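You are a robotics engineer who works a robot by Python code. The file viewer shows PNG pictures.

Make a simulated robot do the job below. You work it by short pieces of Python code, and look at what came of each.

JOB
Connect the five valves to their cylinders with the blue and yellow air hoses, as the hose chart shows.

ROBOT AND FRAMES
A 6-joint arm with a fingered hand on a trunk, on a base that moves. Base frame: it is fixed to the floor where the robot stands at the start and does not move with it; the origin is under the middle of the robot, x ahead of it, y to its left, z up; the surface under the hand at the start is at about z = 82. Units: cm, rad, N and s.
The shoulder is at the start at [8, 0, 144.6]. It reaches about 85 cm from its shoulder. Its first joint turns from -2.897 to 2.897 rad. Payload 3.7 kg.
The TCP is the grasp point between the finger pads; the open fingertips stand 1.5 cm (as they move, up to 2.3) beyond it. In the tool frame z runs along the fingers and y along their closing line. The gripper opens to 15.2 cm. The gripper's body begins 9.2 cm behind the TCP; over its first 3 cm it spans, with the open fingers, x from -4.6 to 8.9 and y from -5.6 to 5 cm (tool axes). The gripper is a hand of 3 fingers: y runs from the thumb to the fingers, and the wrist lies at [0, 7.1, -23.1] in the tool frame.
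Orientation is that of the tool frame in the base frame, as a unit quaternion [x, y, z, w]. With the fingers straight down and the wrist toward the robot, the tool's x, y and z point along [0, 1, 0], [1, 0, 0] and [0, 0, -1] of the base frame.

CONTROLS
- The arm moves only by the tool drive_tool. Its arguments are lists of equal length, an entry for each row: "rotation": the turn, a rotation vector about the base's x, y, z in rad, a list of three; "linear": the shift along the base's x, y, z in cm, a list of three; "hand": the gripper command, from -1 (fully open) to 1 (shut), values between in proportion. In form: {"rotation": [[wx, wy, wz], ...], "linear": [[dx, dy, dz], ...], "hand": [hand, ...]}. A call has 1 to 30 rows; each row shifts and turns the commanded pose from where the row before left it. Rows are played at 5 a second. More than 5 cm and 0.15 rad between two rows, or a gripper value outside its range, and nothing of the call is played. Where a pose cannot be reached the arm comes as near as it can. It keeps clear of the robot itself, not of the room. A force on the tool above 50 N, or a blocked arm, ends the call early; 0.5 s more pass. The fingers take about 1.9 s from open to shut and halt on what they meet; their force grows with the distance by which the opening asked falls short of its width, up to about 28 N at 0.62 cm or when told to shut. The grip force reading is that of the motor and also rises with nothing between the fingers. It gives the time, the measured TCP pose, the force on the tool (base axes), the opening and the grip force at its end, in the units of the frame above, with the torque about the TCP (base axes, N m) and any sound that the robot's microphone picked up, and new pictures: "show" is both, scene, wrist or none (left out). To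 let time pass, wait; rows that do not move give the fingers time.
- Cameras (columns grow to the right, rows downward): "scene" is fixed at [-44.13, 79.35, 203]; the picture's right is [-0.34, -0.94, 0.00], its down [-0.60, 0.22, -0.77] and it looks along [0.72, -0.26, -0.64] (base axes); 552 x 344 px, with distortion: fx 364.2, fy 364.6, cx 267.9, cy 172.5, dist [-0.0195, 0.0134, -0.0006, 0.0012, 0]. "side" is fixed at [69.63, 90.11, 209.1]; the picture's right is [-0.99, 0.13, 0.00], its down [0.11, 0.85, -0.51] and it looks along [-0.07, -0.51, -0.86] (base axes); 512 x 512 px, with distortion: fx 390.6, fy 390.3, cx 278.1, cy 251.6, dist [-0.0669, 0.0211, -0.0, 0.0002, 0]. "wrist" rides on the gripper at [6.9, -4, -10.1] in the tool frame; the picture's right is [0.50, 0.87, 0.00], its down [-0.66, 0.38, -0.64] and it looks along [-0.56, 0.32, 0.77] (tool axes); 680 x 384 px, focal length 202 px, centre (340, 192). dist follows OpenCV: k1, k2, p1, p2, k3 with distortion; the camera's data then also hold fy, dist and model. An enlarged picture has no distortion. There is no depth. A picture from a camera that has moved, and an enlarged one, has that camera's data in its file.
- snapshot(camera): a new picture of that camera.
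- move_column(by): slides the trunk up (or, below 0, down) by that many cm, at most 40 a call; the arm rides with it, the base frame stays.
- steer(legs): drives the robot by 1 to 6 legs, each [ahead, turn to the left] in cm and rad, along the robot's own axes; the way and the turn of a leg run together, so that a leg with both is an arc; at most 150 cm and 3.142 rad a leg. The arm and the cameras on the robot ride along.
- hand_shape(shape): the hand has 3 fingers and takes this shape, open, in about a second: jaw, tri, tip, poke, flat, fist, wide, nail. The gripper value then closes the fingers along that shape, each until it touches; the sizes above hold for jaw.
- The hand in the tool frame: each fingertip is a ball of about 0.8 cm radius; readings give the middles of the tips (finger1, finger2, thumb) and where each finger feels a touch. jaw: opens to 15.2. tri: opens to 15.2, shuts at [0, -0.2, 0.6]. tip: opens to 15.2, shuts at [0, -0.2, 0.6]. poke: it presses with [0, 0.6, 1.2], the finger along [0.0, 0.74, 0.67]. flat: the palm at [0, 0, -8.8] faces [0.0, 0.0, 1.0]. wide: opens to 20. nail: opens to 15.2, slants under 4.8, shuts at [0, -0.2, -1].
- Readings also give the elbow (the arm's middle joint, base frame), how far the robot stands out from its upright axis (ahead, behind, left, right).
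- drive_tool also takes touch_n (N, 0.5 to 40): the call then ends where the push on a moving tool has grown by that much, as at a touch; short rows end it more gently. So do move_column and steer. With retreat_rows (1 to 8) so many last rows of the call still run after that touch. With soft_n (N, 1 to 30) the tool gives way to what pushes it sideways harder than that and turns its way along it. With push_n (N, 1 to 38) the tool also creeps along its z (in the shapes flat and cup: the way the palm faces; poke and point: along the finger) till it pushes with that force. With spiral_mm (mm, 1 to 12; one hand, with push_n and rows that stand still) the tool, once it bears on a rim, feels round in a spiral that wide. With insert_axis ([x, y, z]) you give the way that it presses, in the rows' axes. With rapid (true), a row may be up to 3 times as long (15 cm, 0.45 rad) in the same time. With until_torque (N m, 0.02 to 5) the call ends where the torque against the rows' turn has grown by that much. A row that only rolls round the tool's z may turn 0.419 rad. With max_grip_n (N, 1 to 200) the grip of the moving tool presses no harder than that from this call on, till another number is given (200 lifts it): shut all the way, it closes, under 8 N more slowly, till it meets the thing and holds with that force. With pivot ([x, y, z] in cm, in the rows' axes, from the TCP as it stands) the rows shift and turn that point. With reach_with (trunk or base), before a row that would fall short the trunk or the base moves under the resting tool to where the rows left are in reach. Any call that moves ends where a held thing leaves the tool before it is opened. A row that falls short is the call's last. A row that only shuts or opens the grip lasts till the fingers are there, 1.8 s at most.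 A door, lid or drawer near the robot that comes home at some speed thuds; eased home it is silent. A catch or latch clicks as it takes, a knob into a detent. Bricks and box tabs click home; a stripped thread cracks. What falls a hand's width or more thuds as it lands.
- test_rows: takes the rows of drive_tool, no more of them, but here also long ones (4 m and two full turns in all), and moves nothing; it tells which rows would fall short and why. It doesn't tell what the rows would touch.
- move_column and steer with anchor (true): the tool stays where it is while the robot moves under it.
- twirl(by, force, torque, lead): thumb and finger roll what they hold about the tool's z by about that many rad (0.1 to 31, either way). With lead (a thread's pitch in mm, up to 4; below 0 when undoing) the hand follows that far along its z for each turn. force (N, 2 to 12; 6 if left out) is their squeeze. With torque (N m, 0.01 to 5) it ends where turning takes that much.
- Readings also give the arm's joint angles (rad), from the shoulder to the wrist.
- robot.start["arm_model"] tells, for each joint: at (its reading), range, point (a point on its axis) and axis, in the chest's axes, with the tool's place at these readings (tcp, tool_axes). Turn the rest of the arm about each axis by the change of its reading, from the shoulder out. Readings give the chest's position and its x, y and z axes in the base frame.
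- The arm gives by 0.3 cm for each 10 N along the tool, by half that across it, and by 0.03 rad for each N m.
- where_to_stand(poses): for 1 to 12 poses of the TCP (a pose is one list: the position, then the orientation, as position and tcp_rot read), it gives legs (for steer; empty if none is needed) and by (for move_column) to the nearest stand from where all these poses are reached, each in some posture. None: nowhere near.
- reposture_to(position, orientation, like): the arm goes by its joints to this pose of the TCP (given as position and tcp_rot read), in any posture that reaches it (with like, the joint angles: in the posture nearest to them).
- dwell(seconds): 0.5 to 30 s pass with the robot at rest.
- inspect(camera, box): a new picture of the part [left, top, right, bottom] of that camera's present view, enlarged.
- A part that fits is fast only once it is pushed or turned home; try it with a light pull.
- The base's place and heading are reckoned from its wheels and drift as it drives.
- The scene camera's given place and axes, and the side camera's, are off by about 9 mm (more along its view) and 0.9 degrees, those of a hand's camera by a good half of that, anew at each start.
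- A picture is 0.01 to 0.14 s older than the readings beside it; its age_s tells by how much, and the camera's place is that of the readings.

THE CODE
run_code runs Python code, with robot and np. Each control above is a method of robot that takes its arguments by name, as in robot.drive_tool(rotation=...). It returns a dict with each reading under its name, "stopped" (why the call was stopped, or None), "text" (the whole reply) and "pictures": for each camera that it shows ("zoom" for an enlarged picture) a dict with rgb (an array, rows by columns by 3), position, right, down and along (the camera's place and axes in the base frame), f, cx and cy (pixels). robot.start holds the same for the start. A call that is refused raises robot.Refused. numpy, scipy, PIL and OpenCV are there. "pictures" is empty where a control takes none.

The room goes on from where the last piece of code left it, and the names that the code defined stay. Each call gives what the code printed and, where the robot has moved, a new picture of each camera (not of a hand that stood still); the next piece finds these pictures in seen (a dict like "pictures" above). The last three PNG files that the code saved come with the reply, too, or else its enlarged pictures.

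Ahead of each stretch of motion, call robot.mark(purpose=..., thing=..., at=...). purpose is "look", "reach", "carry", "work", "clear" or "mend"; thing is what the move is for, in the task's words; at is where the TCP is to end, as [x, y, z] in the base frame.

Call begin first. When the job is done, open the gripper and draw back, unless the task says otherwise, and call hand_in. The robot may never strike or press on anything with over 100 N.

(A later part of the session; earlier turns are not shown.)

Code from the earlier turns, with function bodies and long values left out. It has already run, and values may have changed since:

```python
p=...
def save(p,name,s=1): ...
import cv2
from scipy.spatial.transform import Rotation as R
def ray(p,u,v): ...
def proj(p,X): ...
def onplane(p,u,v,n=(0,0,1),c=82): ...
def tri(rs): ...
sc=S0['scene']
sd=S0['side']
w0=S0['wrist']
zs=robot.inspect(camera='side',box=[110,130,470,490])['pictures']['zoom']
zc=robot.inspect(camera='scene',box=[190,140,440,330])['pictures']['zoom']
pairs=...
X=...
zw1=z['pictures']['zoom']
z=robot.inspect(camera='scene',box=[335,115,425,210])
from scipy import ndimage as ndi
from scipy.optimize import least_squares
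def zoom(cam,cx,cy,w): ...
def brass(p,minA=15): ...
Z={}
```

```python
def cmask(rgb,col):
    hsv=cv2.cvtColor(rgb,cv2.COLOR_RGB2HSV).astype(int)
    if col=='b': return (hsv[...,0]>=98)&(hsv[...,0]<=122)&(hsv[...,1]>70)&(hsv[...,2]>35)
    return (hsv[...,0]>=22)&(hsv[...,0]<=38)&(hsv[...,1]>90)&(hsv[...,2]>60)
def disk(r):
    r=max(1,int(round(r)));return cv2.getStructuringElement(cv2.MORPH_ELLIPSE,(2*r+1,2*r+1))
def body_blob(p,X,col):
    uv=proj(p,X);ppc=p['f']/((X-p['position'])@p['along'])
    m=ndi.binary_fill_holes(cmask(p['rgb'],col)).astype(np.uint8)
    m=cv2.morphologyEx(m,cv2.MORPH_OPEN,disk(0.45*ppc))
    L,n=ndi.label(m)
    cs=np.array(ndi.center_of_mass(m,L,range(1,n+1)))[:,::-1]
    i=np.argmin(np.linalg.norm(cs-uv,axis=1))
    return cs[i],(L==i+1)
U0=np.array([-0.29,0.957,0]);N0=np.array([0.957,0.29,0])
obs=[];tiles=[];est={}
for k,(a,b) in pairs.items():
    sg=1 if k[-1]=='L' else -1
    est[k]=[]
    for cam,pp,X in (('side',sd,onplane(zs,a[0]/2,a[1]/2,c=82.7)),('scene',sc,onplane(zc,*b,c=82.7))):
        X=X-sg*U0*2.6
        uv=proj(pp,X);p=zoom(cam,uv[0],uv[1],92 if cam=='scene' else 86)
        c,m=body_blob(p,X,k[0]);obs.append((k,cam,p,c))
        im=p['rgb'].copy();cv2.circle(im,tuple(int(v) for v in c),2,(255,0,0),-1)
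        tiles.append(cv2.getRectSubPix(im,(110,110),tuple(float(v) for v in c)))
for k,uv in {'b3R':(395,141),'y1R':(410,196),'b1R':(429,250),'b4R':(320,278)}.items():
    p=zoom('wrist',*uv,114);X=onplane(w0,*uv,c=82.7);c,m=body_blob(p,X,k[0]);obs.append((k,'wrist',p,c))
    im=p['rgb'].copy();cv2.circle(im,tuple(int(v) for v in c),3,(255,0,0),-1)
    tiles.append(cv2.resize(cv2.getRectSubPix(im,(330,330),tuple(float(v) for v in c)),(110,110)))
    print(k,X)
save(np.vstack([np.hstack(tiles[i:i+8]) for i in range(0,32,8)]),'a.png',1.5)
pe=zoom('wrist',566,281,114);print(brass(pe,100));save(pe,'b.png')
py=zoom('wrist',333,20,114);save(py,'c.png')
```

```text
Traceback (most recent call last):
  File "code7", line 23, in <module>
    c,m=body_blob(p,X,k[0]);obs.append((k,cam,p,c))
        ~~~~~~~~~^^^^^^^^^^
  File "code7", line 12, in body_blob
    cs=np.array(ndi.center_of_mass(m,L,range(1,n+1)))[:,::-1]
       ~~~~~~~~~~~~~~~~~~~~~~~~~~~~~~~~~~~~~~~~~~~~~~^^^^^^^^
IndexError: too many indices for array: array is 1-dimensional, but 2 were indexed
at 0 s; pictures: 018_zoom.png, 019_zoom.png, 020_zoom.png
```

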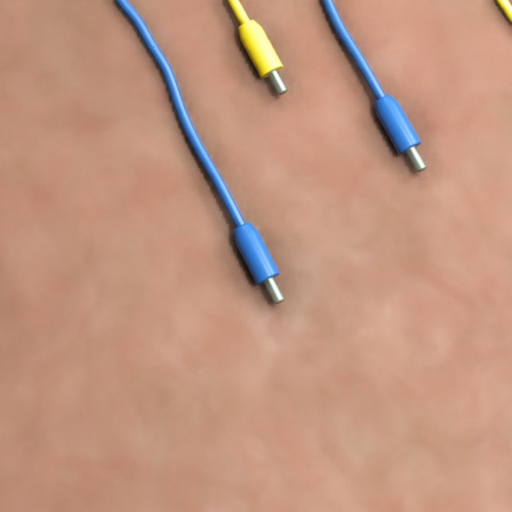

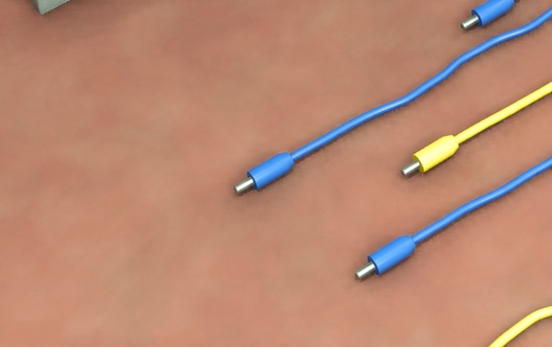

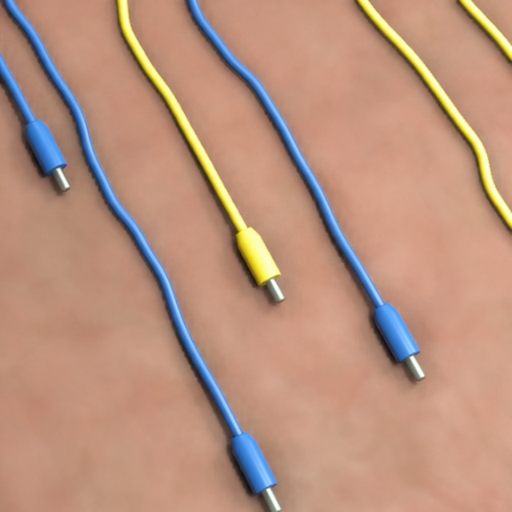

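```python
hsv=cv2.cvtColor(p['rgb'],cv2.COLOR_RGB2HSV)
print(hsv[255,246:272:3],p['rgb'][255,246:272:3],hsv[255,300],hsv[330,385:405:3])
print(p['f']/((X-p['position'])@p['along']), cmask(p['rgb'],'y').sum())
```

```text
[[ 25 225 195]
 [ 26 220 235]
 [ 28 184 250]
 [ 29 144 254]
 [ 30 102 253]
 [ 30  74 251]
 [ 30  59 253]
 [ 30  73 253]
 [ 24  92 235]] [[195 167  23]
 [235 211  32]
 [250 237  70]
 [254 251 111]
 [253 252 152]
 [251 251 178]
 [253 253 194]
 [253 252 181]
 [235 218 150]] [ 10  98 203] [[107 181 159]
 [107 187 190]
 [106 185 218]
 [106 174 235]
 [106 145 251]
 [105 132 253]
 [105 135 255]]
17.866183020052784 5111
at 0 s; pictures: none, as the robot has not moved
```

```python
def cmask(rgb,col):
    hsv=cv2.cvtColor(rgb,cv2.COLOR_RGB2HSV).astype(int)
    if col=='b': return (hsv[...,0]>=98)&(hsv[...,0]<=122)&(hsv[...,1]>60)&(hsv[...,2]>35)
    return (hsv[...,0]>=22)&(hsv[...,0]<=36)&(((hsv[...,1]>100)&(hsv[...,2]>60))|((hsv[...,1]>25)&(hsv[...,2]>232)))
obs=[];tiles=[];est={}
for k,(a,b) in pairs.items():
    sg=1 if k[-1]=='L' else -1
    est[k]=[]
    for cam,pp,X in (('side',sd,onplane(zs,a[0]/2,a[1]/2,c=82.7)),('scene',sc,onplane(zc,*b,c=82.7))):
        X=X-sg*U0*2.6
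        uv=proj(pp,X);p=zoom(cam,uv[0],uv[1],92 if cam=='scene' else 86)
        c,m=body_blob(p,X,k[0]);obs.append((k,cam,p,c))
        im=p['rgb'].copy();cv2.circle(im,tuple(int(v) for v in c),2,(255,0,0),-1)
        tiles.append(cv2.getRectSubPix(im,(110,110),tuple(float(v) for v in c)))
for k,uv in {'b3R':(395,141),'y1R':(410,196),'b1R':(429,250),'b4R':(320,278)}.items():
    p=zoom('wrist',*uv,114);X=onplane(w0,*uv,c=82.7);c,m=body_blob(p,X,k[0]);obs.append((k,'wrist',p,c))
    im=p['rgb'].copy();cv2.circle(im,tuple(int(v) for v in c),3,(255,0,0),-1)
    tiles.append(cv2.resize(cv2.getRectSubPix(im,(330,330),tuple(float(v) for v in c)),(110,110)))
    print(k,X)
save(np.vstack([np.hstack(tiles[i:i+8]) for i in range(0,32,8)]),'a.png',1.5)
pe=zoom('wrist',566,281,114);print(brass(pe,100));save(pe,'b.png')
py=zoom('wrist',333,20,114);save(py,'c.png')
```

```text
b3R [59.25 -3.9  82.7 ]
y1R [65.9  -8.87 82.7 ]
b1R [ 76.94 -16.31  82.7 ]
b4R [ 65.43 -33.94  82.7 ]
[(343.30143862871137, 194.6078971533517, 5445.0)]
at 0 s; pictures: a.png, b.png, c.png
```

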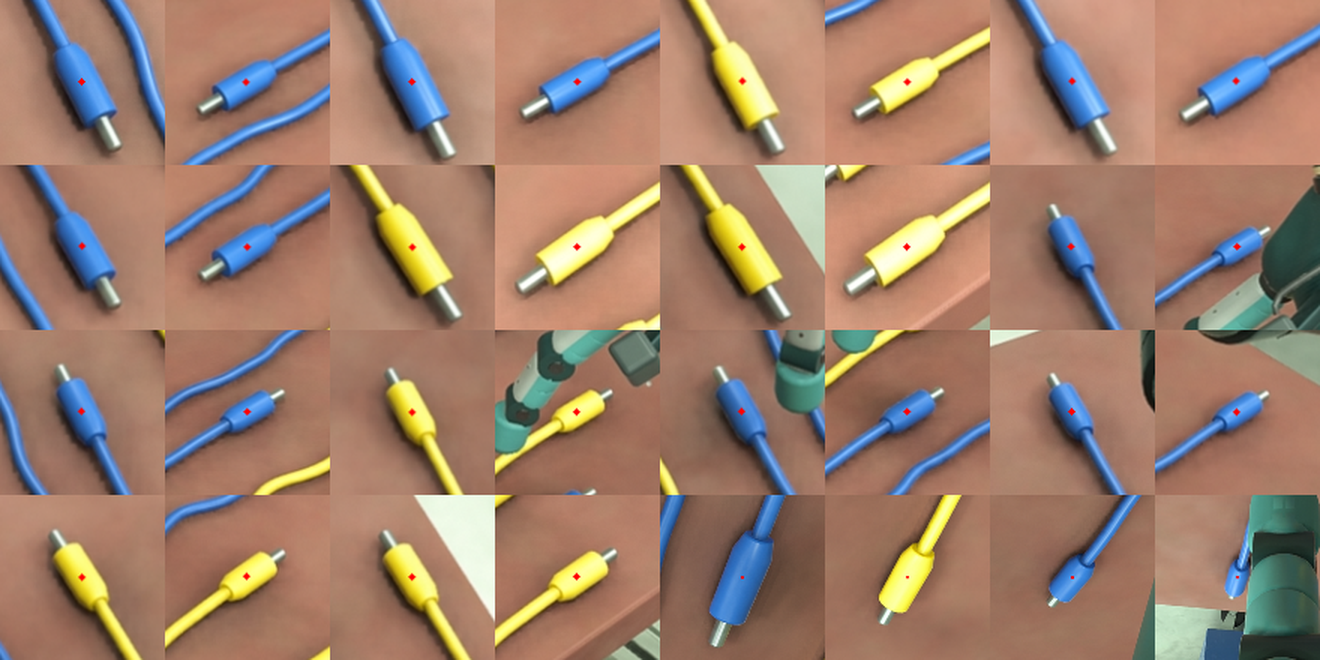

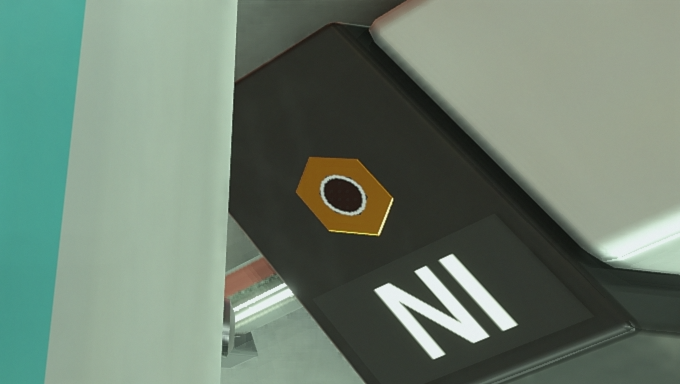

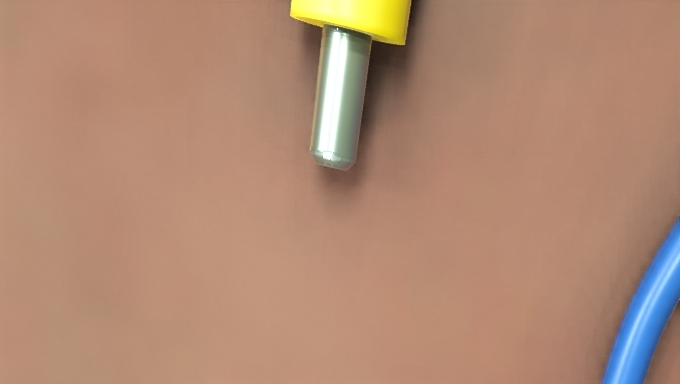

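```python
def corr(p,c,Rt=None):
    # c: 3 shift (cm), 3 rotation (rad); in tool axes if Rt is given
    q=dict(p);t=np.array(c[:3]);w=np.array(c[3:6])
    if Rt is not None: t=Rt@t;w=Rt@w
    M=R.from_rotvec(w).as_matrix()
    q['position']=np.array(p['position'])+t
    for k in('right','down','along'): q[k]=M@np.array(p[k])
    return q
Rt0=R.from_quat(robot.start['tcp_rot']).as_matrix();P0=np.array(robot.start['position'])
pobs=[('L','LIFT_OUT',381.22,47.02),('L','LIFT_IN',221.93,122.2),('L','1O',491.04,125.02),('L','1I',492.79,185.48),('L','STOP_OUT',325,240.11),('L','STOP_IN',171.31,319.62),
('M','CLAMP_IN',357.94,25.1),('M','CLAMP_OUT',220.92,89.12),('M','EJECT_OUT',530.92,120.44),('M','5O',396.42,161.83),('M','4O',343,189.04),('M','3O',287.94,216.98),('M','5I',392.77,221.45),('M','2O',231.46,245.65),('M','4I',340.81,248.68),('M','1O',173.13,275.31),('M','3I',287.05,276.72),('M','2I',231.87,305.86),('M','1I',174.73,335.7),
('R','INDEX_IN',339.11,87.15),('R','INDEX_OUT',222.37,142.85),('R','EJECT_IN',368.89,213.82),('R','EJECT_OUT',261.06,269.62)]
CYL=['STOP','LIFT','CLAMP','INDEX','EJECT'];keys=list(pairs)
def unpack(x):
    d={'scene':x[0:6],'side':x[6:12],'wrist':x[12:18]}
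    th,ox,oy,zp,pit,zi,zo,half,dn=x[18:27]
    n=np.array([np.cos(th),np.sin(th),0]);u=np.array([-np.sin(th),np.cos(th),0]);O=np.array([ox,oy,0]);ez=np.array([0,0,1.])
    P={}
    for i in range(5):
        P[f'{i+1}I']=O+u*(2-i)*pit+ez*zi;P[f'{i+1}O']=O+u*(2-i)*pit+ez*zo
    for i,c in enumerate(CYL):
        cu,cz=x[27+2*i:29+2*i];s=1 if i<2 else -1
        P[c+'_IN']=O+n*dn+u*(cu+s*half)+ez*cz;P[c+'_OUT']=O+n*dn+u*(cu-s*half)+ez*cz
    G={k:np.r_[x[37+2*i:39+2*i],zp] for i,k in enumerate(keys)}
    return d,P,G
def cp(p,cam,d): return corr(p,d[cam],Rt0 if cam=='wrist' else None)
def res(x):
    d,P,G=unpack(x);r=[]
    for k,cam,p,c in obs:
        s={'wrist':3.,'side':.7,'scene':.7}[cam]
        if cam=='wrist' and k=='b4R': s=8
        r+=list((proj(cp(p,cam,d),G[k])-c-.5)/s)
    for z_,k,a,b in pobs: r+=list((proj(cp(Z[z_],'scene',d),P[k])-[a+.5,b+.5])/.4)
    r+=list((proj(cp(pe,'wrist',d),P['EJECT_IN'])-[343.8,195.1])/1.)
    for cam,s in(('scene',1),('side',1),('wrist',.55)):
        r+=list(d[cam][:3]/(.6*s))+list(d[cam][3:]/(.009*s))
    r+=[(x[21]-82.8)/.4,x[26]/.5]
    return np.array(r)
x0=np.r_[np.zeros(18),.295,75,32,82.8,4.8,89,94,7,0,[30,90,28,103,0,108,-28,103,-30,90],np.concatenate([onplane(zc,*pairs[k][1],c=82.7)[:2] for k in keys])]
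s=least_squares(res,x0,x_scale='jac');xb=s.x;print(s.cost,len(s.fun));d,PORT,G=unpack(xb)
cov=np.linalg.inv(s.jac.T@s.jac);sdv=np.sqrt(np.diag(cov))
np.set_printoptions(precision=3)
print(d);print(xb[18:37]);print(sdv[:27])
CAL=d
for k in G: print(k,G[k])
```

```text
4.64550516108903 132
{'scene': array([-0.056, -0.109,  0.121,  0.005,  0.005, -0.001]), 'side': array([-0.203, -0.05 , -0.055,  0.004, -0.003,  0.008]), 'wrist': array([ 0.048,  0.078, -0.061, -0.003,  0.003,  0.004])}
[  0.31   77.442  31.11   82.68    5.606  86.035  92.349   6.503  -0.     33.038  89.37   27.034 104.865   0.005 107.875 -27.021 104.869 -33.029  89.322]
[0.438 0.436 0.416 0.002 0.002 0.003 0.465 0.394 0.414 0.002 0.003 0.003 0.297 0.297 0.255 0.004 0.004 0.004 0.003 0.688 0.388 0.282 0.035 0.65  0.617 0.025
 0.5  ]
b1L [55.77  49.264 82.68 ]
b2L [47.442 67.818 82.68 ]
y1L [44.978 56.911 82.68 ]
b3L [38.272 62.003 82.68 ]
b4L [44.526 31.967 82.68 ]
y2L [25.727 68.849 82.68 ]
y3L [20.887 68.547 82.68 ]
b1R [ 77.07  -16.326  82.68 ]
b2R [67.852  1.905 82.68 ]
y1R [65.951 -8.804 82.68 ]
b3R [59.276 -3.722 82.68 ]
b4R [ 65.418 -33.773  82.68 ]
y2R [48.34  3.63 82.68]
y3R [41.894  2.815 82.68 ]
at 0 s; pictures: none, as the robot has not moved
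```

```python
TH=xb[18];NV=np.array([np.cos(TH),np.sin(TH),0]);UV=np.array([-np.sin(TH),np.cos(TH),0]);EZ=np.array([0,0,1.]);O=np.array([xb[19],xb[20],0])
def T(X): X=np.array(X,float)-O;return np.array([X@NV,X@UV,X[2]])
def B(n,u,z): return O+n*NV+u*UV+z*EZ
scC=corr(sc,CAL['scene']);sdC=corr(sd,CAL['side']);w0C=corr(w0,CAL['wrist'],Rt0);zsC=corr(zs,CAL['side'])
np.set_printoptions(precision=2)
for k in G: print(k,T(G[k]))
print('robot',T([0,0,0]))
ZT=81.9
for n,a in {'tbl near left':(958,796),'tbl far right':(57,172),'panel foot L back':(484,872),'panel foot L front':(496,868),'gusset L out':(342,899),'gussetR in':(122,264),'gussetR in at panel':(215,232),'tbl back':(335,1020)}.items():
    print(n,T(onplane(zsC,a[0]/2,a[1]/2,c=ZT)))
for n,a in {'tbl NL':(640,1030),'tbl NR':(1303,549),'tbl FL':(390,657),'panel foot L':(541,690),'other tbl':(360,760),'other tbl2':(515,1030)}.items():
    print(n,T(onplane(scC,a[0]/3,a[1]/3,c=ZT)))
print('panel foot R',T(onplane(corr(Z['R'],CAL['scene']),801/2,428/2,c=ZT)))
def t2(a,b): X,e=tri([ray(scC,a[0]/3,a[1]/3),ray(sdC,b[0]/2.5,b[1]/2.5)]);return T(X),round(e[0],2)
print('top L',t2((445,293),(714,1017)),'top R',t2((1076,92),(333,142)))
print('shelf corner',t2((1305,360),(467,233)),'shelf wall',t2((1134,277),(256,299)),'bracket',t2((1122,375),(298,390)))
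print('leg NR foot',T(onplane(scC,1163/3,830/3,c=0)),'leg FL foot',T(onplane(scC,513/3,948/3,c=0)))
print('red bin',T(onplane(sdC,597/2.5,182/2.5,c=0)),T(onplane(sdC,663/2.5,165/2.5,c=0)),'legs',T(onplane(sdC,726/2.5,151/2.5,c=0)))
print('wall floor',T(onplane(sdC,345/2.5,460/2.5,c=0)),T(onplane(scC,1350/3,405/3,c=0)),'cart wheel',T(onplane(scC,1370/3,413/3,c=0)))
pa=zoom('side',165,180,120);save(pa,'a.png',2);pb=zoom('side',255,425,100);save(pb,'b.png',2)
```

```text
b1L [-15.1   23.9   82.68]
b2L [-17.36  44.11  82.68]
y1L [-23.04  34.48  82.68]
b3L [-27.87  41.38  82.68]
b4L [-31.08  10.86  82.68]
y2L [-37.73  51.73  82.68]
y3L [-42.43  52.91  82.68]
b1R [-14.83 -45.06  82.68]
b2R [-18.05 -24.88  82.68]
y1R [-23.13 -34.5   82.68]
b3R [-27.93 -27.62  82.68]
b4R [-31.26 -58.12  82.68]
y2R [-36.1  -17.28  82.68]
y3R [-42.49 -16.09  82.68]
robot [-83.24  -5.99   0.  ]
tbl near left [-44.67  64.75  81.9 ]
tbl far right [ 24.49 -64.49  81.9 ]
panel foot L back [ 5.86 49.73 81.9 ]
panel foot L front [ 4.53 49.92 81.9 ]
gusset L out [20.52 45.78 81.9 ]
gussetR in [ 20.01 -43.64  81.9 ]
gussetR in at panel [  6.09 -43.5   81.9 ]
tbl back [25.04 55.58 81.9 ]
tbl NL [-46.03  63.97  81.9 ]
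tbl NR [-44.9  -64.41  81.9 ]
tbl FL [24.83 64.7  81.9 ]
panel foot L [ 5.13 49.71 81.9 ]
other tbl [ 9.03 75.21 81.9 ]
other tbl2 [-37.57  74.99  81.9 ]
panel foot R [  4.86 -49.86  81.9 ]
top L (array([  5.32,  49.94, 146.07]), 0.21) top R (array([  4.91, -49.65, 146.  ]), 0.22)
shelf corner (array([ -16.5 , -105.21,   88.79]), 0.08) shelf wall (array([  24.37, -103.13,   90.03]), 0.17) bracket (array([  24.97, -107.46,   63.06]), 0.18)
leg NR foot [-40.7  -60.31   0.  ] leg FL foot [20.37 62.6   0.  ]
red bin [ -86.   -233.53    0.  ] [-110.81 -232.77    0.  ] legs [-134.69 -230.94    0.  ]
wall floor [  25.06 -145.88    0.  ] [  24.32 -238.44    0.  ] cart wheel [  17.8 -239.4    0. ]
at 0 s; pictures: a.png, b.png
```

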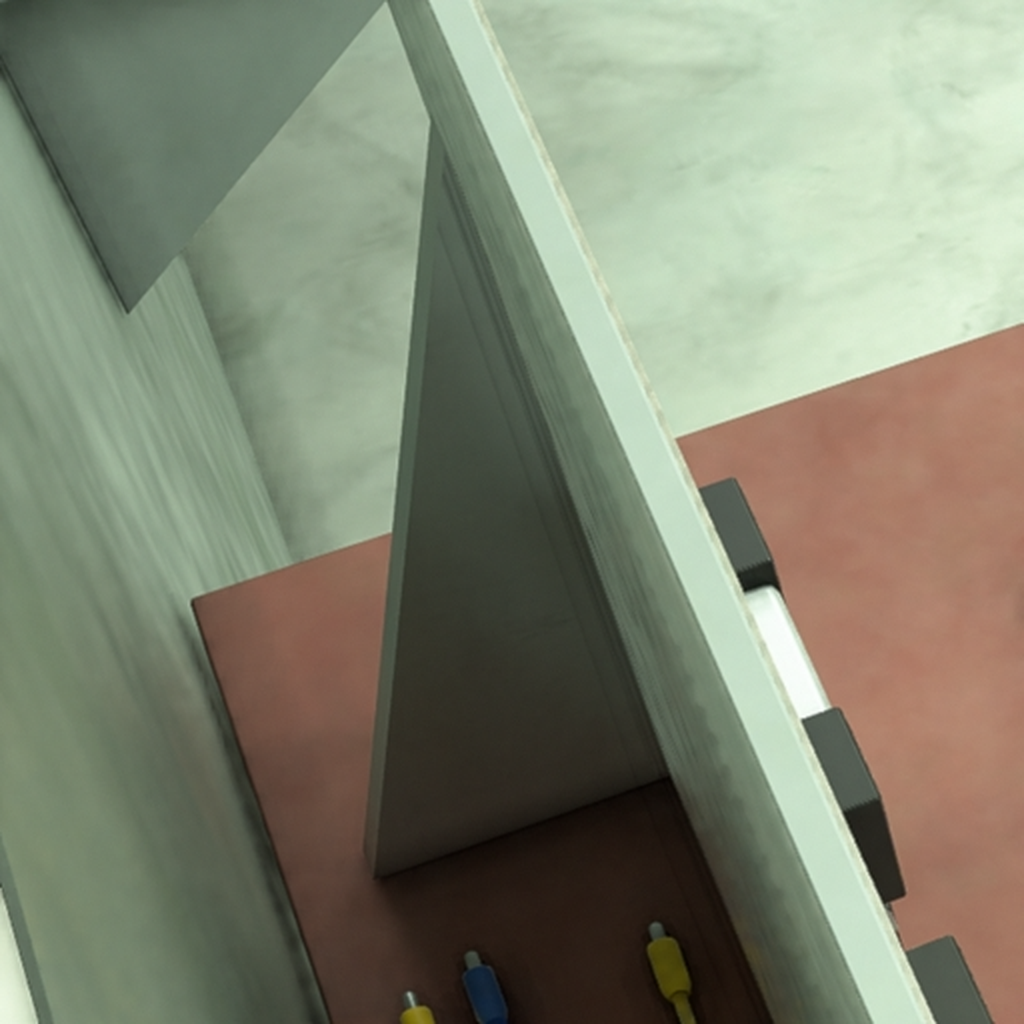

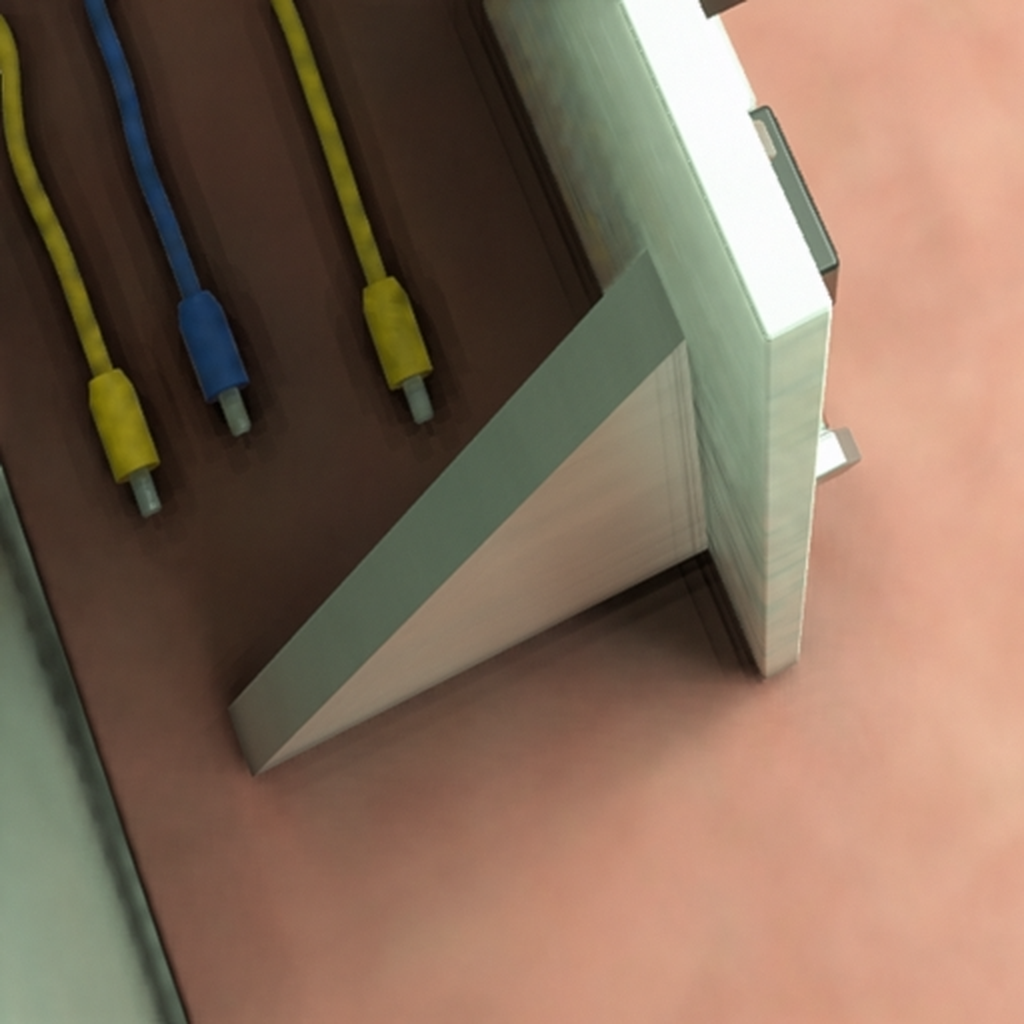

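```python
AM=robot.start['arm_model'];JI=[0,1,3,4,5,6]
AT=np.array(AM['at'])[JI];RNG=np.array(AM['range'])[JI];PT=np.array(AM['point'])[JI];AX=np.array(AM['axis'])[JI];AX/=np.linalg.norm(AX,axis=1)[:,None]
TCP0=np.array(AM['tcp']);RT0=np.array(AM['tool_axes']).T
def rot(a,t):
    K=np.array([[0,-a[2],a[1]],[a[2],0,-a[0]],[-a[1],a[0],0]]);return np.eye(3)+np.sin(t)*K+(1-np.cos(t))*K@K
def fk(q):
    M=np.eye(3);t=np.zeros(3);pts=[];axs=[]
    for i in range(6):
        pts.append(M@PT[i]+t);axs.append(M@AX[i])
        Ri=rot(AX[i],q[i]-AT[i]);t=M@(PT[i]-Ri@PT[i])+t;M=M@Ri
    return M@TCP0+t,M@RT0,np.array(pts),np.array(axs)
_,RZ,PZ,AZ=fk(np.zeros(6));print(PZ,AZ,RZ)
WT=RT0.T@(PT[4]-TCP0);print('wrist in tool',WT)
SH=PZ[1];e1=PZ[2]-PZ[1];e2=PZ[4]-PZ[2];L1=np.hypot(e1[0],e1[2]);L2=np.hypot(e2[0],e2[2]);a1=np.arctan2(e1[2],e1[0]);a2=np.arctan2(e2[2],e2[0]);print(L1,L2,a1,a2)
def wrap(a): return (a+np.pi)%(2*np.pi)-np.pi
def ik_c(p,M):
    W=p+M@WT-SH;out=[]
    q1=-np.arctan2(W[1],W[0]);r=np.hypot(W[0],W[1]);D=np.hypot(r,W[2])
    c=(D*D-L1*L1-L2*L2)/(2*L1*L2)
    if abs(c)>1: return []
    g=np.arccos(c);q4=g-(a2-a1)
    q2=np.arctan2(W[2],r)-np.arctan2(L2*np.sin(g),L1+L2*np.cos(g))-a1
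    M3=rot(AZ[0],q1)@rot(AZ[1],q2)@rot(AZ[2],q4)
    Mw=M3.T@M@RZ.T
    # axes: AZ[3]=AZ[5]=-z, AZ[4]=-y
    e=R.from_matrix(Mw).as_euler('ZYZ');s5=np.sign(AZ[3][2]);s6=np.sign(AZ[4][1]);s7=np.sign(AZ[5][2])
    for A,Bb,C in((e[0],e[1],e[2]),(e[0]+np.pi,-e[1],e[2]+np.pi)):
        out.append(np.array([q1,q2,q4,wrap(s5*A),s6*Bb,wrap(s7*C)]))
    return out
def margin(q): return np.min(np.minimum(q-RNG[:,0],RNG[:,1]-q))
import warnings;warnings.filterwarnings('ignore')
q=np.array([.3,.5,1,.7,-1,.4]);p_,M_,_,_=fk(q);print(ik_c(p_,M_))
# gusset height, rear plugs, robot column
for nm,uv in {'gus top':(432,120)}.items():
    print(nm,T(onplane(corr(pa,CAL['side']),uv[0]/2,uv[1]/2,NV,O@NV+6)))
for nm,uv in {'yA':(410,995),'bB':(472,953),'yC':(655,925)}.items(): print(nm,T(onplane(corr(pa,CAL['side']),uv[0]/2,uv[1]/2,c=82.7)))
for nm,uv in {'yA':(150,512),'bB':(240,430),'yC':(423,418)}.items(): print(nm,T(onplane(corr(pb,CAL['side']),uv[0]/2,uv[1]/2,c=82.7)))
pc=zoom('side',400,260,170);save(pc,'a.png',2);pd=zoom('scene',400,270,240);save(pd,'b.png',2)
```

```text
[[  7.99   0.     9.83]
 [  7.99   0.     0.01]
 [ 11.5    0.   -34.13]
 [  8.     0.   -42.5 ]
 [  8.     0.   -60.3 ]
 [  8.     0.   -67.3 ]] [[ 0.  0. -1.]
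 [-0. -1.  0.]
 [-0. -1.  0.]
 [ 0.  0. -1.]
 [-0. -1. -0.]
 [ 0. -0. -1.]] [[ 0.    0.77  0.64]
 [ 1.   -0.   -0.  ]
 [-0.    0.64 -0.77]]
wrist in tool [  0.     7.07 -23.05]
34.316284666115955 26.40599951952558 -1.4682007981953267 -1.7040808224899695
[array([ 0.3,  0.5,  1. ,  0.7, -1. ,  0.4]), array([ 0.3 ,  0.5 ,  1.  , -2.44,  1.  , -2.74])]
gus top [  6.   -50.43 117.71]
yA [ 20.91 -36.21  82.7 ]
bB [ 17.65 -37.28  82.7 ]
yC [  9.4  -35.19  82.7 ]
yA [21.04 38.12 82.7 ]
bB [17.74 37.11 82.7 ]
yC [12.53 39.14 82.7 ]
at 0 s; pictures: a.png, b.png
```

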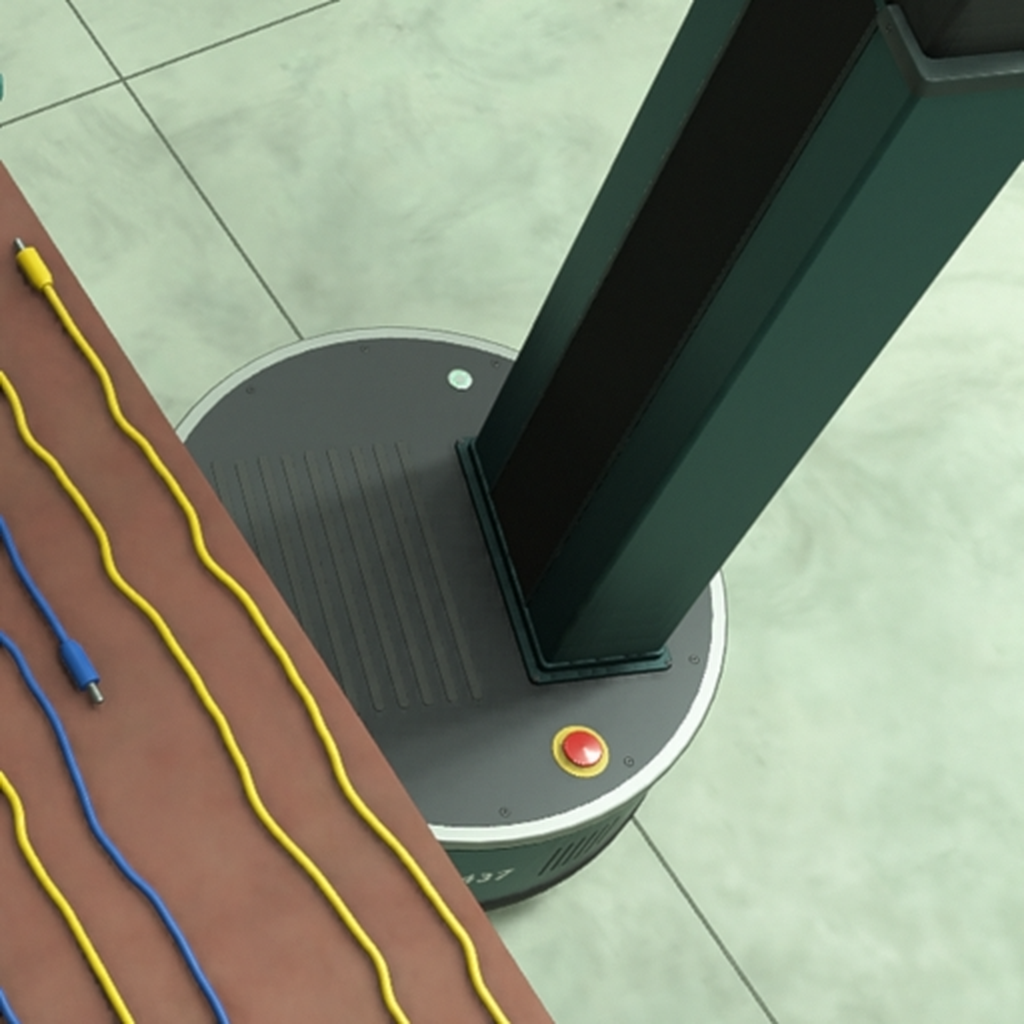

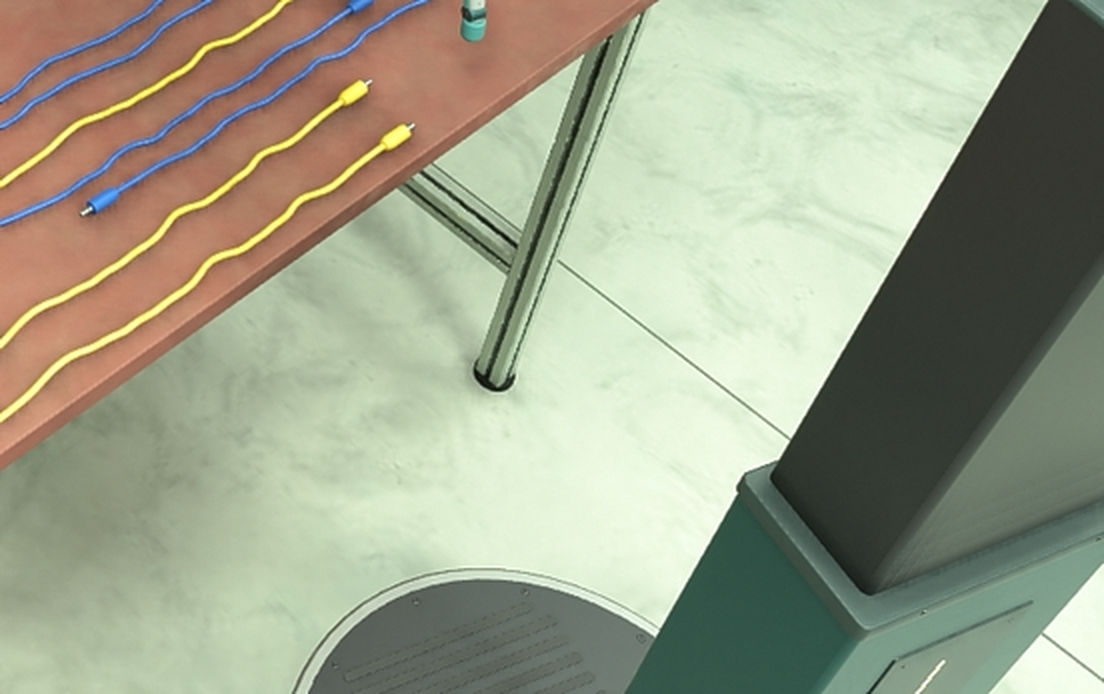

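```python
def dirv(psi): return np.cos(psi)*NV+np.sin(psi)*UV   # psi from the panel normal, + = left
def ori(psi,a,top):
    # top: angle in the tool xy plane of the direction that points up (thumb -90, finger1 30, finger2 150)
    d=dirv(psi);z=np.cos(a)*d-np.sin(a)*EZ;up=np.sin(a)*d+np.cos(a)*EZ;s=np.cross(z,up)
    t=np.radians(top);x=np.cos(t)*up-np.sin(t)*s;y=np.sin(t)*up+np.cos(t)*s
    return np.c_[x,y,z]
def ik(p,M,ch,hd):
    Rh=rot(EZ,hd);return ik_c(Rh.T@(p-ch),Rh.T@M)
D=np.radians
def table(bn,bu,hd,zc,tops=(-90,30),a=40):
    ch=B(bn,bu,zc);h=TH+D(hd)
    items=[(k,G[k],D(90 if k[-1]=='L' else -90),a) for k in ['y1R','y2R','y3R','b1R','b4R','y1L','y3L','b4L']]+[(k,PORT[k]-3*NV,0,a-5) for k in ['STOP_IN','STOP_OUT','1I','3I','5O','EJECT_OUT','EJECT_IN','LIFT_IN','CLAMP_IN','INDEX_IN']]
    for k,p,psi,aa in items:
        s=f'{k:10s}'
        for top in tops:
            qs=ik(p,ori(psi,D(aa),top),ch,h)
            s+=' || '+(' | '.join((str(q[:3]) if j==0 else '')+str(q[3:])+('' if margin(q)>0.03 else 'X') for j,q in enumerate(qs)) if qs else 'far')
        print(s)
np.set_printoptions(precision=1,linewidth=220)
table(-66,0,0,130)
```

```text
y1R        || [0.3 0.2 1.3][-1.6 -1.2 -1.5] | [1.5 1.2 1.7]X || [0.6 0.1 1.7][-0.  -1.1  1.8] | [ 3.1  1.1 -1.4]X
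y2R        || [-0.2 -0.2  1.8][-1.6 -1.8 -1.6] | [1.6 1.8 1.6]X || [ 0.1 -0.4  2.2][-0.3 -1.2  2.3] | [ 2.8  1.2 -0.9]X
y3R        || [-0.4 -0.4  1.9][-1.6 -1.9 -1.5] | [1.6 1.9 1.6]X || [ 0.1 -0.6  2.3][-0.4 -1.1  2.3] | [ 2.7  1.1 -0.8]X
b1R        || far || [0.7 0.6 1. ][ 0.1 -0.9  1.6] | [-3.1  0.9 -1.5]X
b4R        || [0.9 0.5 0.8][-1.9 -0.7 -1.1] | [1.2 0.7 2. ] || [1.1 0.6 1. ][ 0.4 -1.   1.1] | [-2.7  1.  -2. ]X
y1L        || [-0.3  0.2  1.3][ 1.6 -1.2  1.5] | [-1.5  1.2 -1.7]X || [-0.4  0.5  1.2][ 0.7 -2.  -0.2]X | [-2.5  2.   3. ]X
y3L        || [-1.1  0.1  1.4][ 1.7 -0.5  1.5] | [-1.5  0.5 -1.7] || [-1.   0.4  1.3][ 0.7 -1.6  0.3] | [-2.4  1.6 -2.8]X
b4L        || [ 0.4 -0.   1.6][ 1.6 -2.   1.6] | [-1.6  2.  -1.6]X || [0.1 0.1 1.7][ 0.5 -2.5 -0.6]X | [-2.6  2.5  2.5]X
STOP_IN    || far || [-0.7  0.7  1. ][ 0.2 -0.9  1.4] | [-3.   0.9 -1.7]X
STOP_OUT   || [-0.7  0.4  1.2][-1.7 -0.7 -1.5] | [1.5 0.7 1.6] || [-0.5  0.4  1.5][ 0.3 -1.2  1.2] | [-2.8  1.2 -1.9]X
1I         || [-0.3  0.1  1.5][-1.8 -0.3 -1.4] | [1.4 0.3 1.8] || [-0.1  0.3  1.6][ 0.5 -1.3  0.9] | [-2.6  1.3 -2.3]X
3I         || [0.  0.1 1.5][-3.1 -0.1 -0. ]X | [0.  0.1 3.1]X || [0.2 0.3 1.6][ 0.7 -1.4  0.6] | [-2.5  1.4 -2.5]X
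5O         || [0.3 0.1 1.7][ 1.1 -0.4  2.1] | [-2.   0.4 -1.1] || [0.4 0.4 1.6][ 0.8 -1.7  0.6] | [-2.4  1.7 -2.6]X
EJECT_OUT  || [0.7 0.4 1.2][ 1.7 -0.7  1.5] | [-1.5  0.7 -1.6] || [0.7 0.7 1. ][ 0.8 -1.7  0.2] | [-2.3  1.7 -3. ]X
EJECT_IN   || far || far
LIFT_IN    || [-0.8  0.6  1.5][-1.2 -0.9 -2.1] | [1.9 0.9 1. ] || [-0.6  0.7  1.6][ 0.2 -1.5  1.4] | [-2.9  1.5 -1.7]X
CLAMP_IN   || [0.2 0.3 2.1][ 0.3 -0.8  3. ] | [-2.9  0.8 -0.2]X || [0.3 0.6 1.9][ 0.8 -2.   1. ]X | [-2.3  2.  -2.1]X
INDEX_IN   || [0.8 0.6 1.5][ 1.2 -0.9  2.1] | [-1.9  0.9 -1. ] || [0.8 1.  1.1][ 0.9 -2.   0.3] | [-2.3  2.  -2.8]X
at 0 s; pictures: none, as the robot has not moved
```

```python
np.set_printoptions(precision=2,linewidth=200)
from scipy.spatial.transform import Slerp
from scipy.interpolate import CubicSpline,PchipInterpolator
class St: pass
S=St()
def upd(r,sync=False):
    S.r=r;S.p=np.array(r['position']);S.M=R.from_quat(r['tcp_rot']).as_matrix();S.q=np.array(r['joint angles'])[JI]
    S.ch=np.array(r['chest position']);S.hd=r['robot x, y, heading'][2];S.tips=np.array(r['fingertips']);S.F=np.array(r['force'])
    if sync: S.cp=S.p.copy();S.cM=S.M.copy()
    return r
upd(robot.start,True);S.h=-1.
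def hv(r): return 1-2*(2*(r-0.8))/15.2
def fkw(q,ch=None,hd=None):
    ch=S.ch if ch is None else ch;hd=S.hd if hd is None else hd
    Rh=rot(EZ,hd);p,M,pts,_=fk(q);return ch+Rh@p,Rh@M,ch+pts@Rh.T
BOX={'table':([-45,-65,78],[25,65,81.9]),'panel':([4.6,-50,82],[6.1,50,146]),'valves':([0,-14.5,82],[5,14.5,101]),'wall':([25,-300,0],[60,300,300]),'shelf':([-17,-230,62],[25,-103,115])}
for c in CYL:
    a,b=T(PORT[c+'_IN']),T(PORT[c+'_OUT']);BOX[c]=([0,min(a[1],b[1])-3,a[2]-3.2],[5,max(a[1],b[1])+3,a[2]+4.3])
def envd(X):
    out={}
    for k,(lo,hi) in BOX.items():
        q=np.maximum(np.array(lo)-X,X-np.array(hi));out[k]=np.linalg.norm(np.maximum(q,0),axis=1)+np.minimum(q.max(1),0)
    for k,u in(('gusR',-44.7),('gusL',44.7)):
        d1=((X[:,0]-20.3)*40+(X[:,2]-81.9)*14.2)/np.hypot(40,14.2);d1=np.maximum(np.maximum(d1,6-X[:,0]),X[:,2]-122);d2=abs(X[:,1]-u)-1.1
        out[k]=np.hypot(np.maximum(d1,0),np.maximum(d2,0))+np.minimum(np.maximum(d1,d2),0)
    return out
def Tm(X): X=X-O;return np.c_[X@NV,X@UV,X[:,2]]
FING=[(0,.6,.8),(1.2,-1.2,1.0),(2.6,-3.2,1.2),(2.6,-6,1.25),(2.0,-8.8,1.3)]
def spheres(q,ch,hd,r=2.0):
    p,M,pts=fkw(q,ch,hd);C=[];Rr=[];N=[]
    for t in(30,150,270):
        e=np.array([np.cos(D(t)),np.sin(D(t)),0])
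        for j,(dr,z,rad) in enumerate(FING):
            w=[1,.85,.65,.3,0][j];C.append(p+M@(e*(dr+2+(r-2)*w)+[0,0,z]));Rr.append(rad);N.append('tip' if j<2 else 'finger')
    for c,rad,nm in(([0,0,-12],5.1,'palm'),([7.6,-4.4,-10.9],1.9,'cam'),([0,2.6,-17.7],3.8,'roll'),([0,7.07,-23.05],4.8,'wrist')):
        C.append(p+M@np.array(c));Rr.append(rad);N.append(nm)
    for s in np.linspace(0,1,6): C.append(pts[3]+(pts[4]-pts[3])*s);Rr.append(4.6);N.append('fore')
    for s in np.linspace(0,1,7): C.append(pts[1]+(pts[2]-pts[1])*s);Rr.append(6.0);N.append('upper')
    return np.array(C),np.array(Rr),N
def clear(q,ch=None,hd=None,r=2.0,skip=('tip',)):
    C,Rr,N=spheres(q,S.ch if ch is None else ch,S.hd if hd is None else hd,r);best=(99,'','')
    ok=np.array([n not in skip for n in N])
    for k,dd in envd(Tm(C)).items():
        dd=np.where(ok,dd-Rr,99);i=dd.argmin()
        if dd[i]<best[0]: best=(round(float(dd[i]),1),N[i],k)
    return best
def ikn(p,M,q0,ch=None,hd=None):
    qs=ik(p,M,S.ch if ch is None else ch,S.hd if hd is None else hd)
    return min(qs,key=lambda q:np.abs(q-q0).sum()) if qs else None
def resample(P,Ms,lin=3.6,ang=.11,ease=2):
    P=np.array(P);Rs=R.from_matrix(np.array(Ms))
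    ds=np.maximum(np.linalg.norm(np.diff(P,axis=0),axis=1)/lin,(Rs[1:]*Rs[:-1].inv()).magnitude()/ang)+1e-6
    s=np.r_[0,np.cumsum(ds)];n=max(1,int(np.ceil(s[-1]+ease)))
    w=np.minimum(1,np.minimum(np.arange(n)+1,n-np.arange(n))/(ease+1));t=np.minimum(np.cumsum(w)/w.sum()*s[-1],s[-1])
    return np.c_[[np.interp(t,s,P[:,i]) for i in range(3)]].T,Slerp(s,Rs)(t).as_matrix()
def cpath(way,**k):
    # way: list of (p,M), rounded through the via poses
    P=np.array([S.cp]+[w[0] for w in way]);Rs=R.from_matrix(np.array([S.cM]+[w[1] for w in way]))
    s=np.r_[0,np.cumsum(np.maximum(np.linalg.norm(np.diff(P,axis=0),axis=1),30*(Rs[1:]*Rs[:-1].inv()).magnitude())+1e-4)]
    t=np.linspace(0,s[-1],120)
    return resample(PchipInterpolator(s,P)(t),Slerp(s,Rs)(t).as_matrix(),**k)
def jpath(qs,end=None,**k):
    Q=np.array([S.q]+list(qs));s=np.r_[0,np.cumsum(np.abs(np.diff(Q,axis=0)).max(1)+1e-4)];t=np.linspace(0,1,120)
    F=[fkw(q) for q in PchipInterpolator(s,Q)(t*s[-1])];P=np.array([f[0] for f in F]);Ms=np.array([f[1] for f in F])
    P=P+np.outer(1-t,S.cp-P[0]);w=R.from_matrix(S.cM@Ms[0].T).as_rotvec();Ms=R.from_rotvec(np.outer(1-t,w)).as_matrix()@Ms
    return resample(P,Ms,**k)
def check(path,r=2.0,verbose=True,q0=None,ch=None,hd=None,skip=('tip',)):
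    q=S.q if q0 is None else q0;mm=9;cl=(99,);st=0
    for i,(p,M) in enumerate(zip(*path)):
        q2=ikn(p,M,q,ch,hd)
        if q2 is None:
            if verbose: print('row',i,'too far')
            return None
        st=max(st,np.abs(q2-q).max());q=q2;mm=min(mm,margin(q));cl=min(cl,clear(q,ch,hd,r,skip)+(i,))
    if verbose: print('rows',len(path[0]),'joint margin %.2f'%mm,'max step %.2f'%st,'clear',cl,'end q',q)
    return mm,st,cl,q
def rows(path):
    P=np.vstack([S.cp,path[0]]);Rs=R.from_matrix(np.concatenate([[S.cM],path[1]]))
    return (Rs[1:]*Rs[:-1].inv()).as_rotvec(),np.diff(P,axis=0)
def play(path,h=None,**kw):
    w,l=rows(path);n=len(l);h=S.h if h is None else h
    H=np.full(n,h) if np.isscalar(h) else np.array(h)
    for i in range(0,n,30):
        r=robot.drive_tool(rotation=w[i:i+30].tolist(),linear=l[i:i+30].tolist(),hand=[float(v) for v in H[i:i+30]],**kw)
        j=min(n,i+30)-1;upd(r,bool(r['stopped']));S.h=float(H[j])
        if r['stopped']: print('STOP:',r['stopped']);return r
        S.cp=path[0][j].copy();S.cM=path[1][j].copy()
    return r
def stat():
    print('T',T(S.p),'err',S.p-S.cp,'%.3f'%R.from_matrix(S.M@S.cM.T).magnitude(),'F',np.array([S.F@NV,S.F@UV,S.F[2]]),'q',S.q,'zc',S.ch[2],'tips r',np.hypot(S.tips[:,0],S.tips[:,1]),'z',S.tips[:,2],'grip',S.r['finger_force'],S.r.get('sound',''))
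def etop(top): return np.array([np.cos(D(top)),np.sin(D(top)),0])
def grasp_pose(c,psi,a,top,back=0.7,dz=0.):
    M=ori(psi,a,top);pin=c-back*dirv(psi)+dz*EZ
    return pin-M@(-0.91*etop(top)+[0,0,.6]),M
# planned stand
leg=(20.0,0.45);hd1=S.hd+leg[1];chord=2*leg[0]/leg[1]*np.sin(leg[1]/2);ch1=S.ch+chord*np.array([np.cos(S.hd+leg[1]/2),np.sin(S.hd+leg[1]/2),0]);ch1[2]=128
print(T(ch1),np.degrees(hd1-TH))
np.set_printoptions(precision=1)
table(*T(ch1)[:2],np.degrees(hd1-TH),128,tops=(30,));
np.set_printoptions(precision=2)
pg,Mg=grasp_pose(G['y1R'],D(-90),D(42),30);qpre=ikn(pg+7*EZ-2*dirv(D(-90)),Mg,np.array([.6,.1,1.7,0,-1.1,1.8]),ch1,hd1);print(qpre,clear(qpre,ch1,hd1))
pth=jpath([qpre]);check(pth,r=6);print(Tm(pth[0])[::3])
w,l=rows(pth);print(robot.test_rows(rotation=w.tolist(),linear=l.tolist(),hand=[0]*len(l))['text'])
```

```text
[-63.59  -7.81 128.  ] 7.780273299218672
y1R        || [0.6 0.  1.9][-0.1 -1.2  1.9] | [ 3.   1.2 -1.2]X
y2R        || [-0.2 -0.5  2.3][-0.6 -1.4  2.6] | [ 2.6  1.4 -0.5]X
y3R        || [-0.6 -0.6  2.4][-0.7 -1.6  3. ]X | [ 2.4  1.6 -0.2]X
b1R        || [0.7 0.4 1.5][-0.  -1.1  1.8] | [ 3.1  1.1 -1.4]X
b4R        || [1.2 0.3 1.5][ 0.4 -1.2  1.2] | [-2.8  1.2 -1.9]X
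y1L        || [-0.5  0.5  1.2][ 0.7 -1.9 -0. ] | [-2.4  1.9  3.1]X
y3L        || [-1.   0.6  1.1][ 0.7 -1.5  0.4] | [-2.4  1.5 -2.8]X
b4L        || [0.1 0.  1.9][ 0.7 -2.4 -0.3]X | [-2.4  2.4  2.8]X
STOP_IN    || [-0.7  0.8  0.8][ 0.1 -0.8  1.6] | [-3.1  0.8 -1.6]X
STOP_OUT   || [-0.5  0.5  1.4][ 0.2 -1.2  1.4] | [-2.9  1.2 -1.7]X
1I         || [-0.2  0.3  1.7][ 0.4 -1.3  1.1] | [-2.7  1.3 -2.1]X
3I         || [0.1 0.2 1.8][ 0.6 -1.4  0.8] | [-2.6  1.4 -2.3]X
5O         || [0.4 0.3 1.9][ 0.7 -1.7  0.8] | [-2.4  1.7 -2.4]X
EJECT_OUT  || [0.8 0.5 1.5][ 0.8 -1.8  0.4] | [-2.3  1.8 -2.8]X
EJECT_IN   || [1.  0.8 0.9][ 0.8 -1.8  0. ] | [-2.3  1.8 -3.1]X
LIFT_IN    || [-0.6  0.8  1.5][ 0.1 -1.5  1.5] | [-3.   1.5 -1.6]X
CLAMP_IN   || [0.3 0.6 2.1][ 0.8 -2.1  1.2]X | [-2.3  2.1 -1.9]X
INDEX_IN   || [0.9 0.8 1.5][ 1.  -2.1  0.6]X | [-2.2  2.1 -2.5]X
[ 0.51  0.08  2.2  -0.12 -1.57  1.94] (7.3, 'upper', 'table')
rows 29 joint margin 0.04 max step 0.08 clear (9.8, 'finger', 'table', 7) end q [ 0.51  0.08  2.2  -0.12 -1.57  1.94]
[[-33.71 -28.01  92.17]
 [-33.26 -32.69  91.91]
 [-33.84 -37.49  92.61]
 [-35.55 -41.55  94.08]
 [-38.25 -44.68  96.06]
 [-41.7  -46.78  98.29]
 [-45.62 -47.81 100.61]
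 [-49.73 -47.84 102.9 ]
 [-53.73 -46.98 105.14]
 [-57.02 -45.6  107.14]]
every row is in reach
fingertips at the last pose, as now bent (base frame): [[35.7, -35.7, 113.3], [29.7, -26.3, 103.9], [44.1, -28.4, 103.9]]
at 0 s; pictures: scene, wrist, side
```

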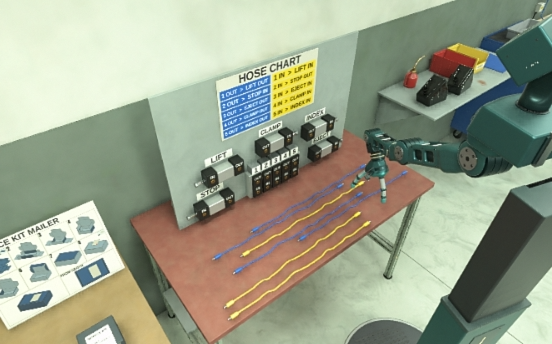

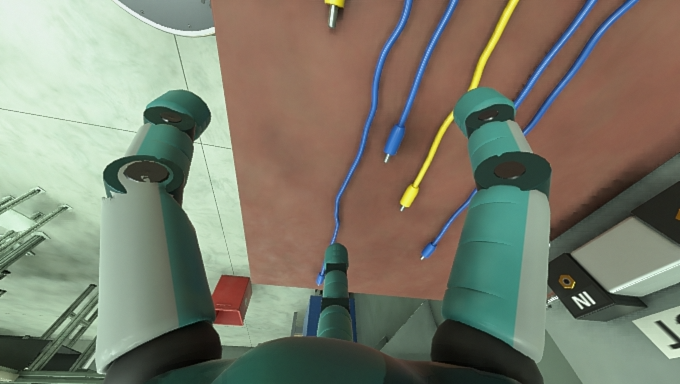

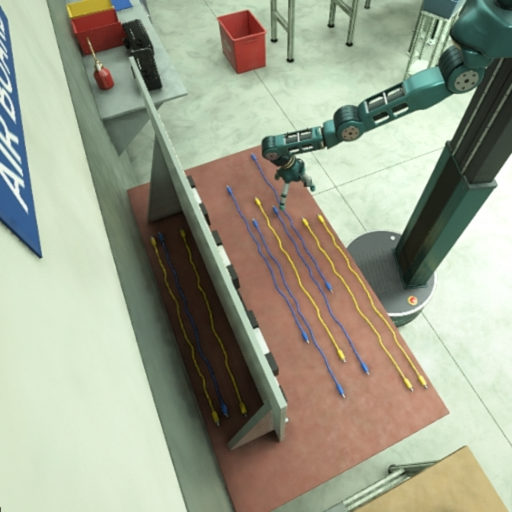

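```python
leg=(19.0,0.45);hd1=S.hd+leg[1];chord=2*leg[0]/leg[1]*np.sin(leg[1]/2);ch1=S.ch+chord*np.array([np.cos(S.hd+leg[1]/2),np.sin(S.hd+leg[1]/2),0]);ch1[2]=129
ppre=pg+6*EZ-2*dirv(D(-90));qpre=ikn(ppre,Mg,np.array([.6,.1,1.7,0,-1.1,1.8]),ch1,hd1)
pth=jpath([qpre],lin=4,ang=.12);check(pth,r=6);n=len(pth[0])
robot.mark(purpose='reach',thing='yellow air hose',at=ppre.tolist())
play(pth,np.interp(np.arange(n),[0,n*.7],[-1,hv(2.6)]));stat();print(S.tips,S.r['grip_width'])
r=upd(robot.steer(legs=[list(leg)]),True);print(r['stopped'],T(S.ch),S.hd-TH);stat()
```

```text
rows 27 joint margin 0.04 max step 0.08 clear (9.1, 'finger', 'table', 7) end q [ 0.5   0.08  2.12 -0.13 -1.49  1.95]
T [-56.74 -45.9  105.3 ] err [-0.18 -0.05 -0.1 ] 0.002 F [-0.06  0.13  0.2 ] q [ 0.52  0.07  2.13 -0.12 -1.49  1.95] zc 144.64 tips r [2.64 2.5  2.55] z [0.57 0.62 0.65] grip 0.0 
[[ 2.33  1.25  0.57]
 [-2.17  1.25  0.62]
 [-0.02 -2.55  0.65]] 3.55
None [-64.77  -7.75 144.65] 0.1337913857763678
T [-23.64 -32.25 105.41] err [0. 0. 0.] 0.000 F [ 0.16  0.16 -0.1 ] q [ 0.52  0.07  2.13 -0.12 -1.49  1.94] zc 144.65 tips r [2.64 2.5  2.55] z [0.57 0.62 0.65] grip 0.1
at 8 s; pictures: scene, wrist, side
```

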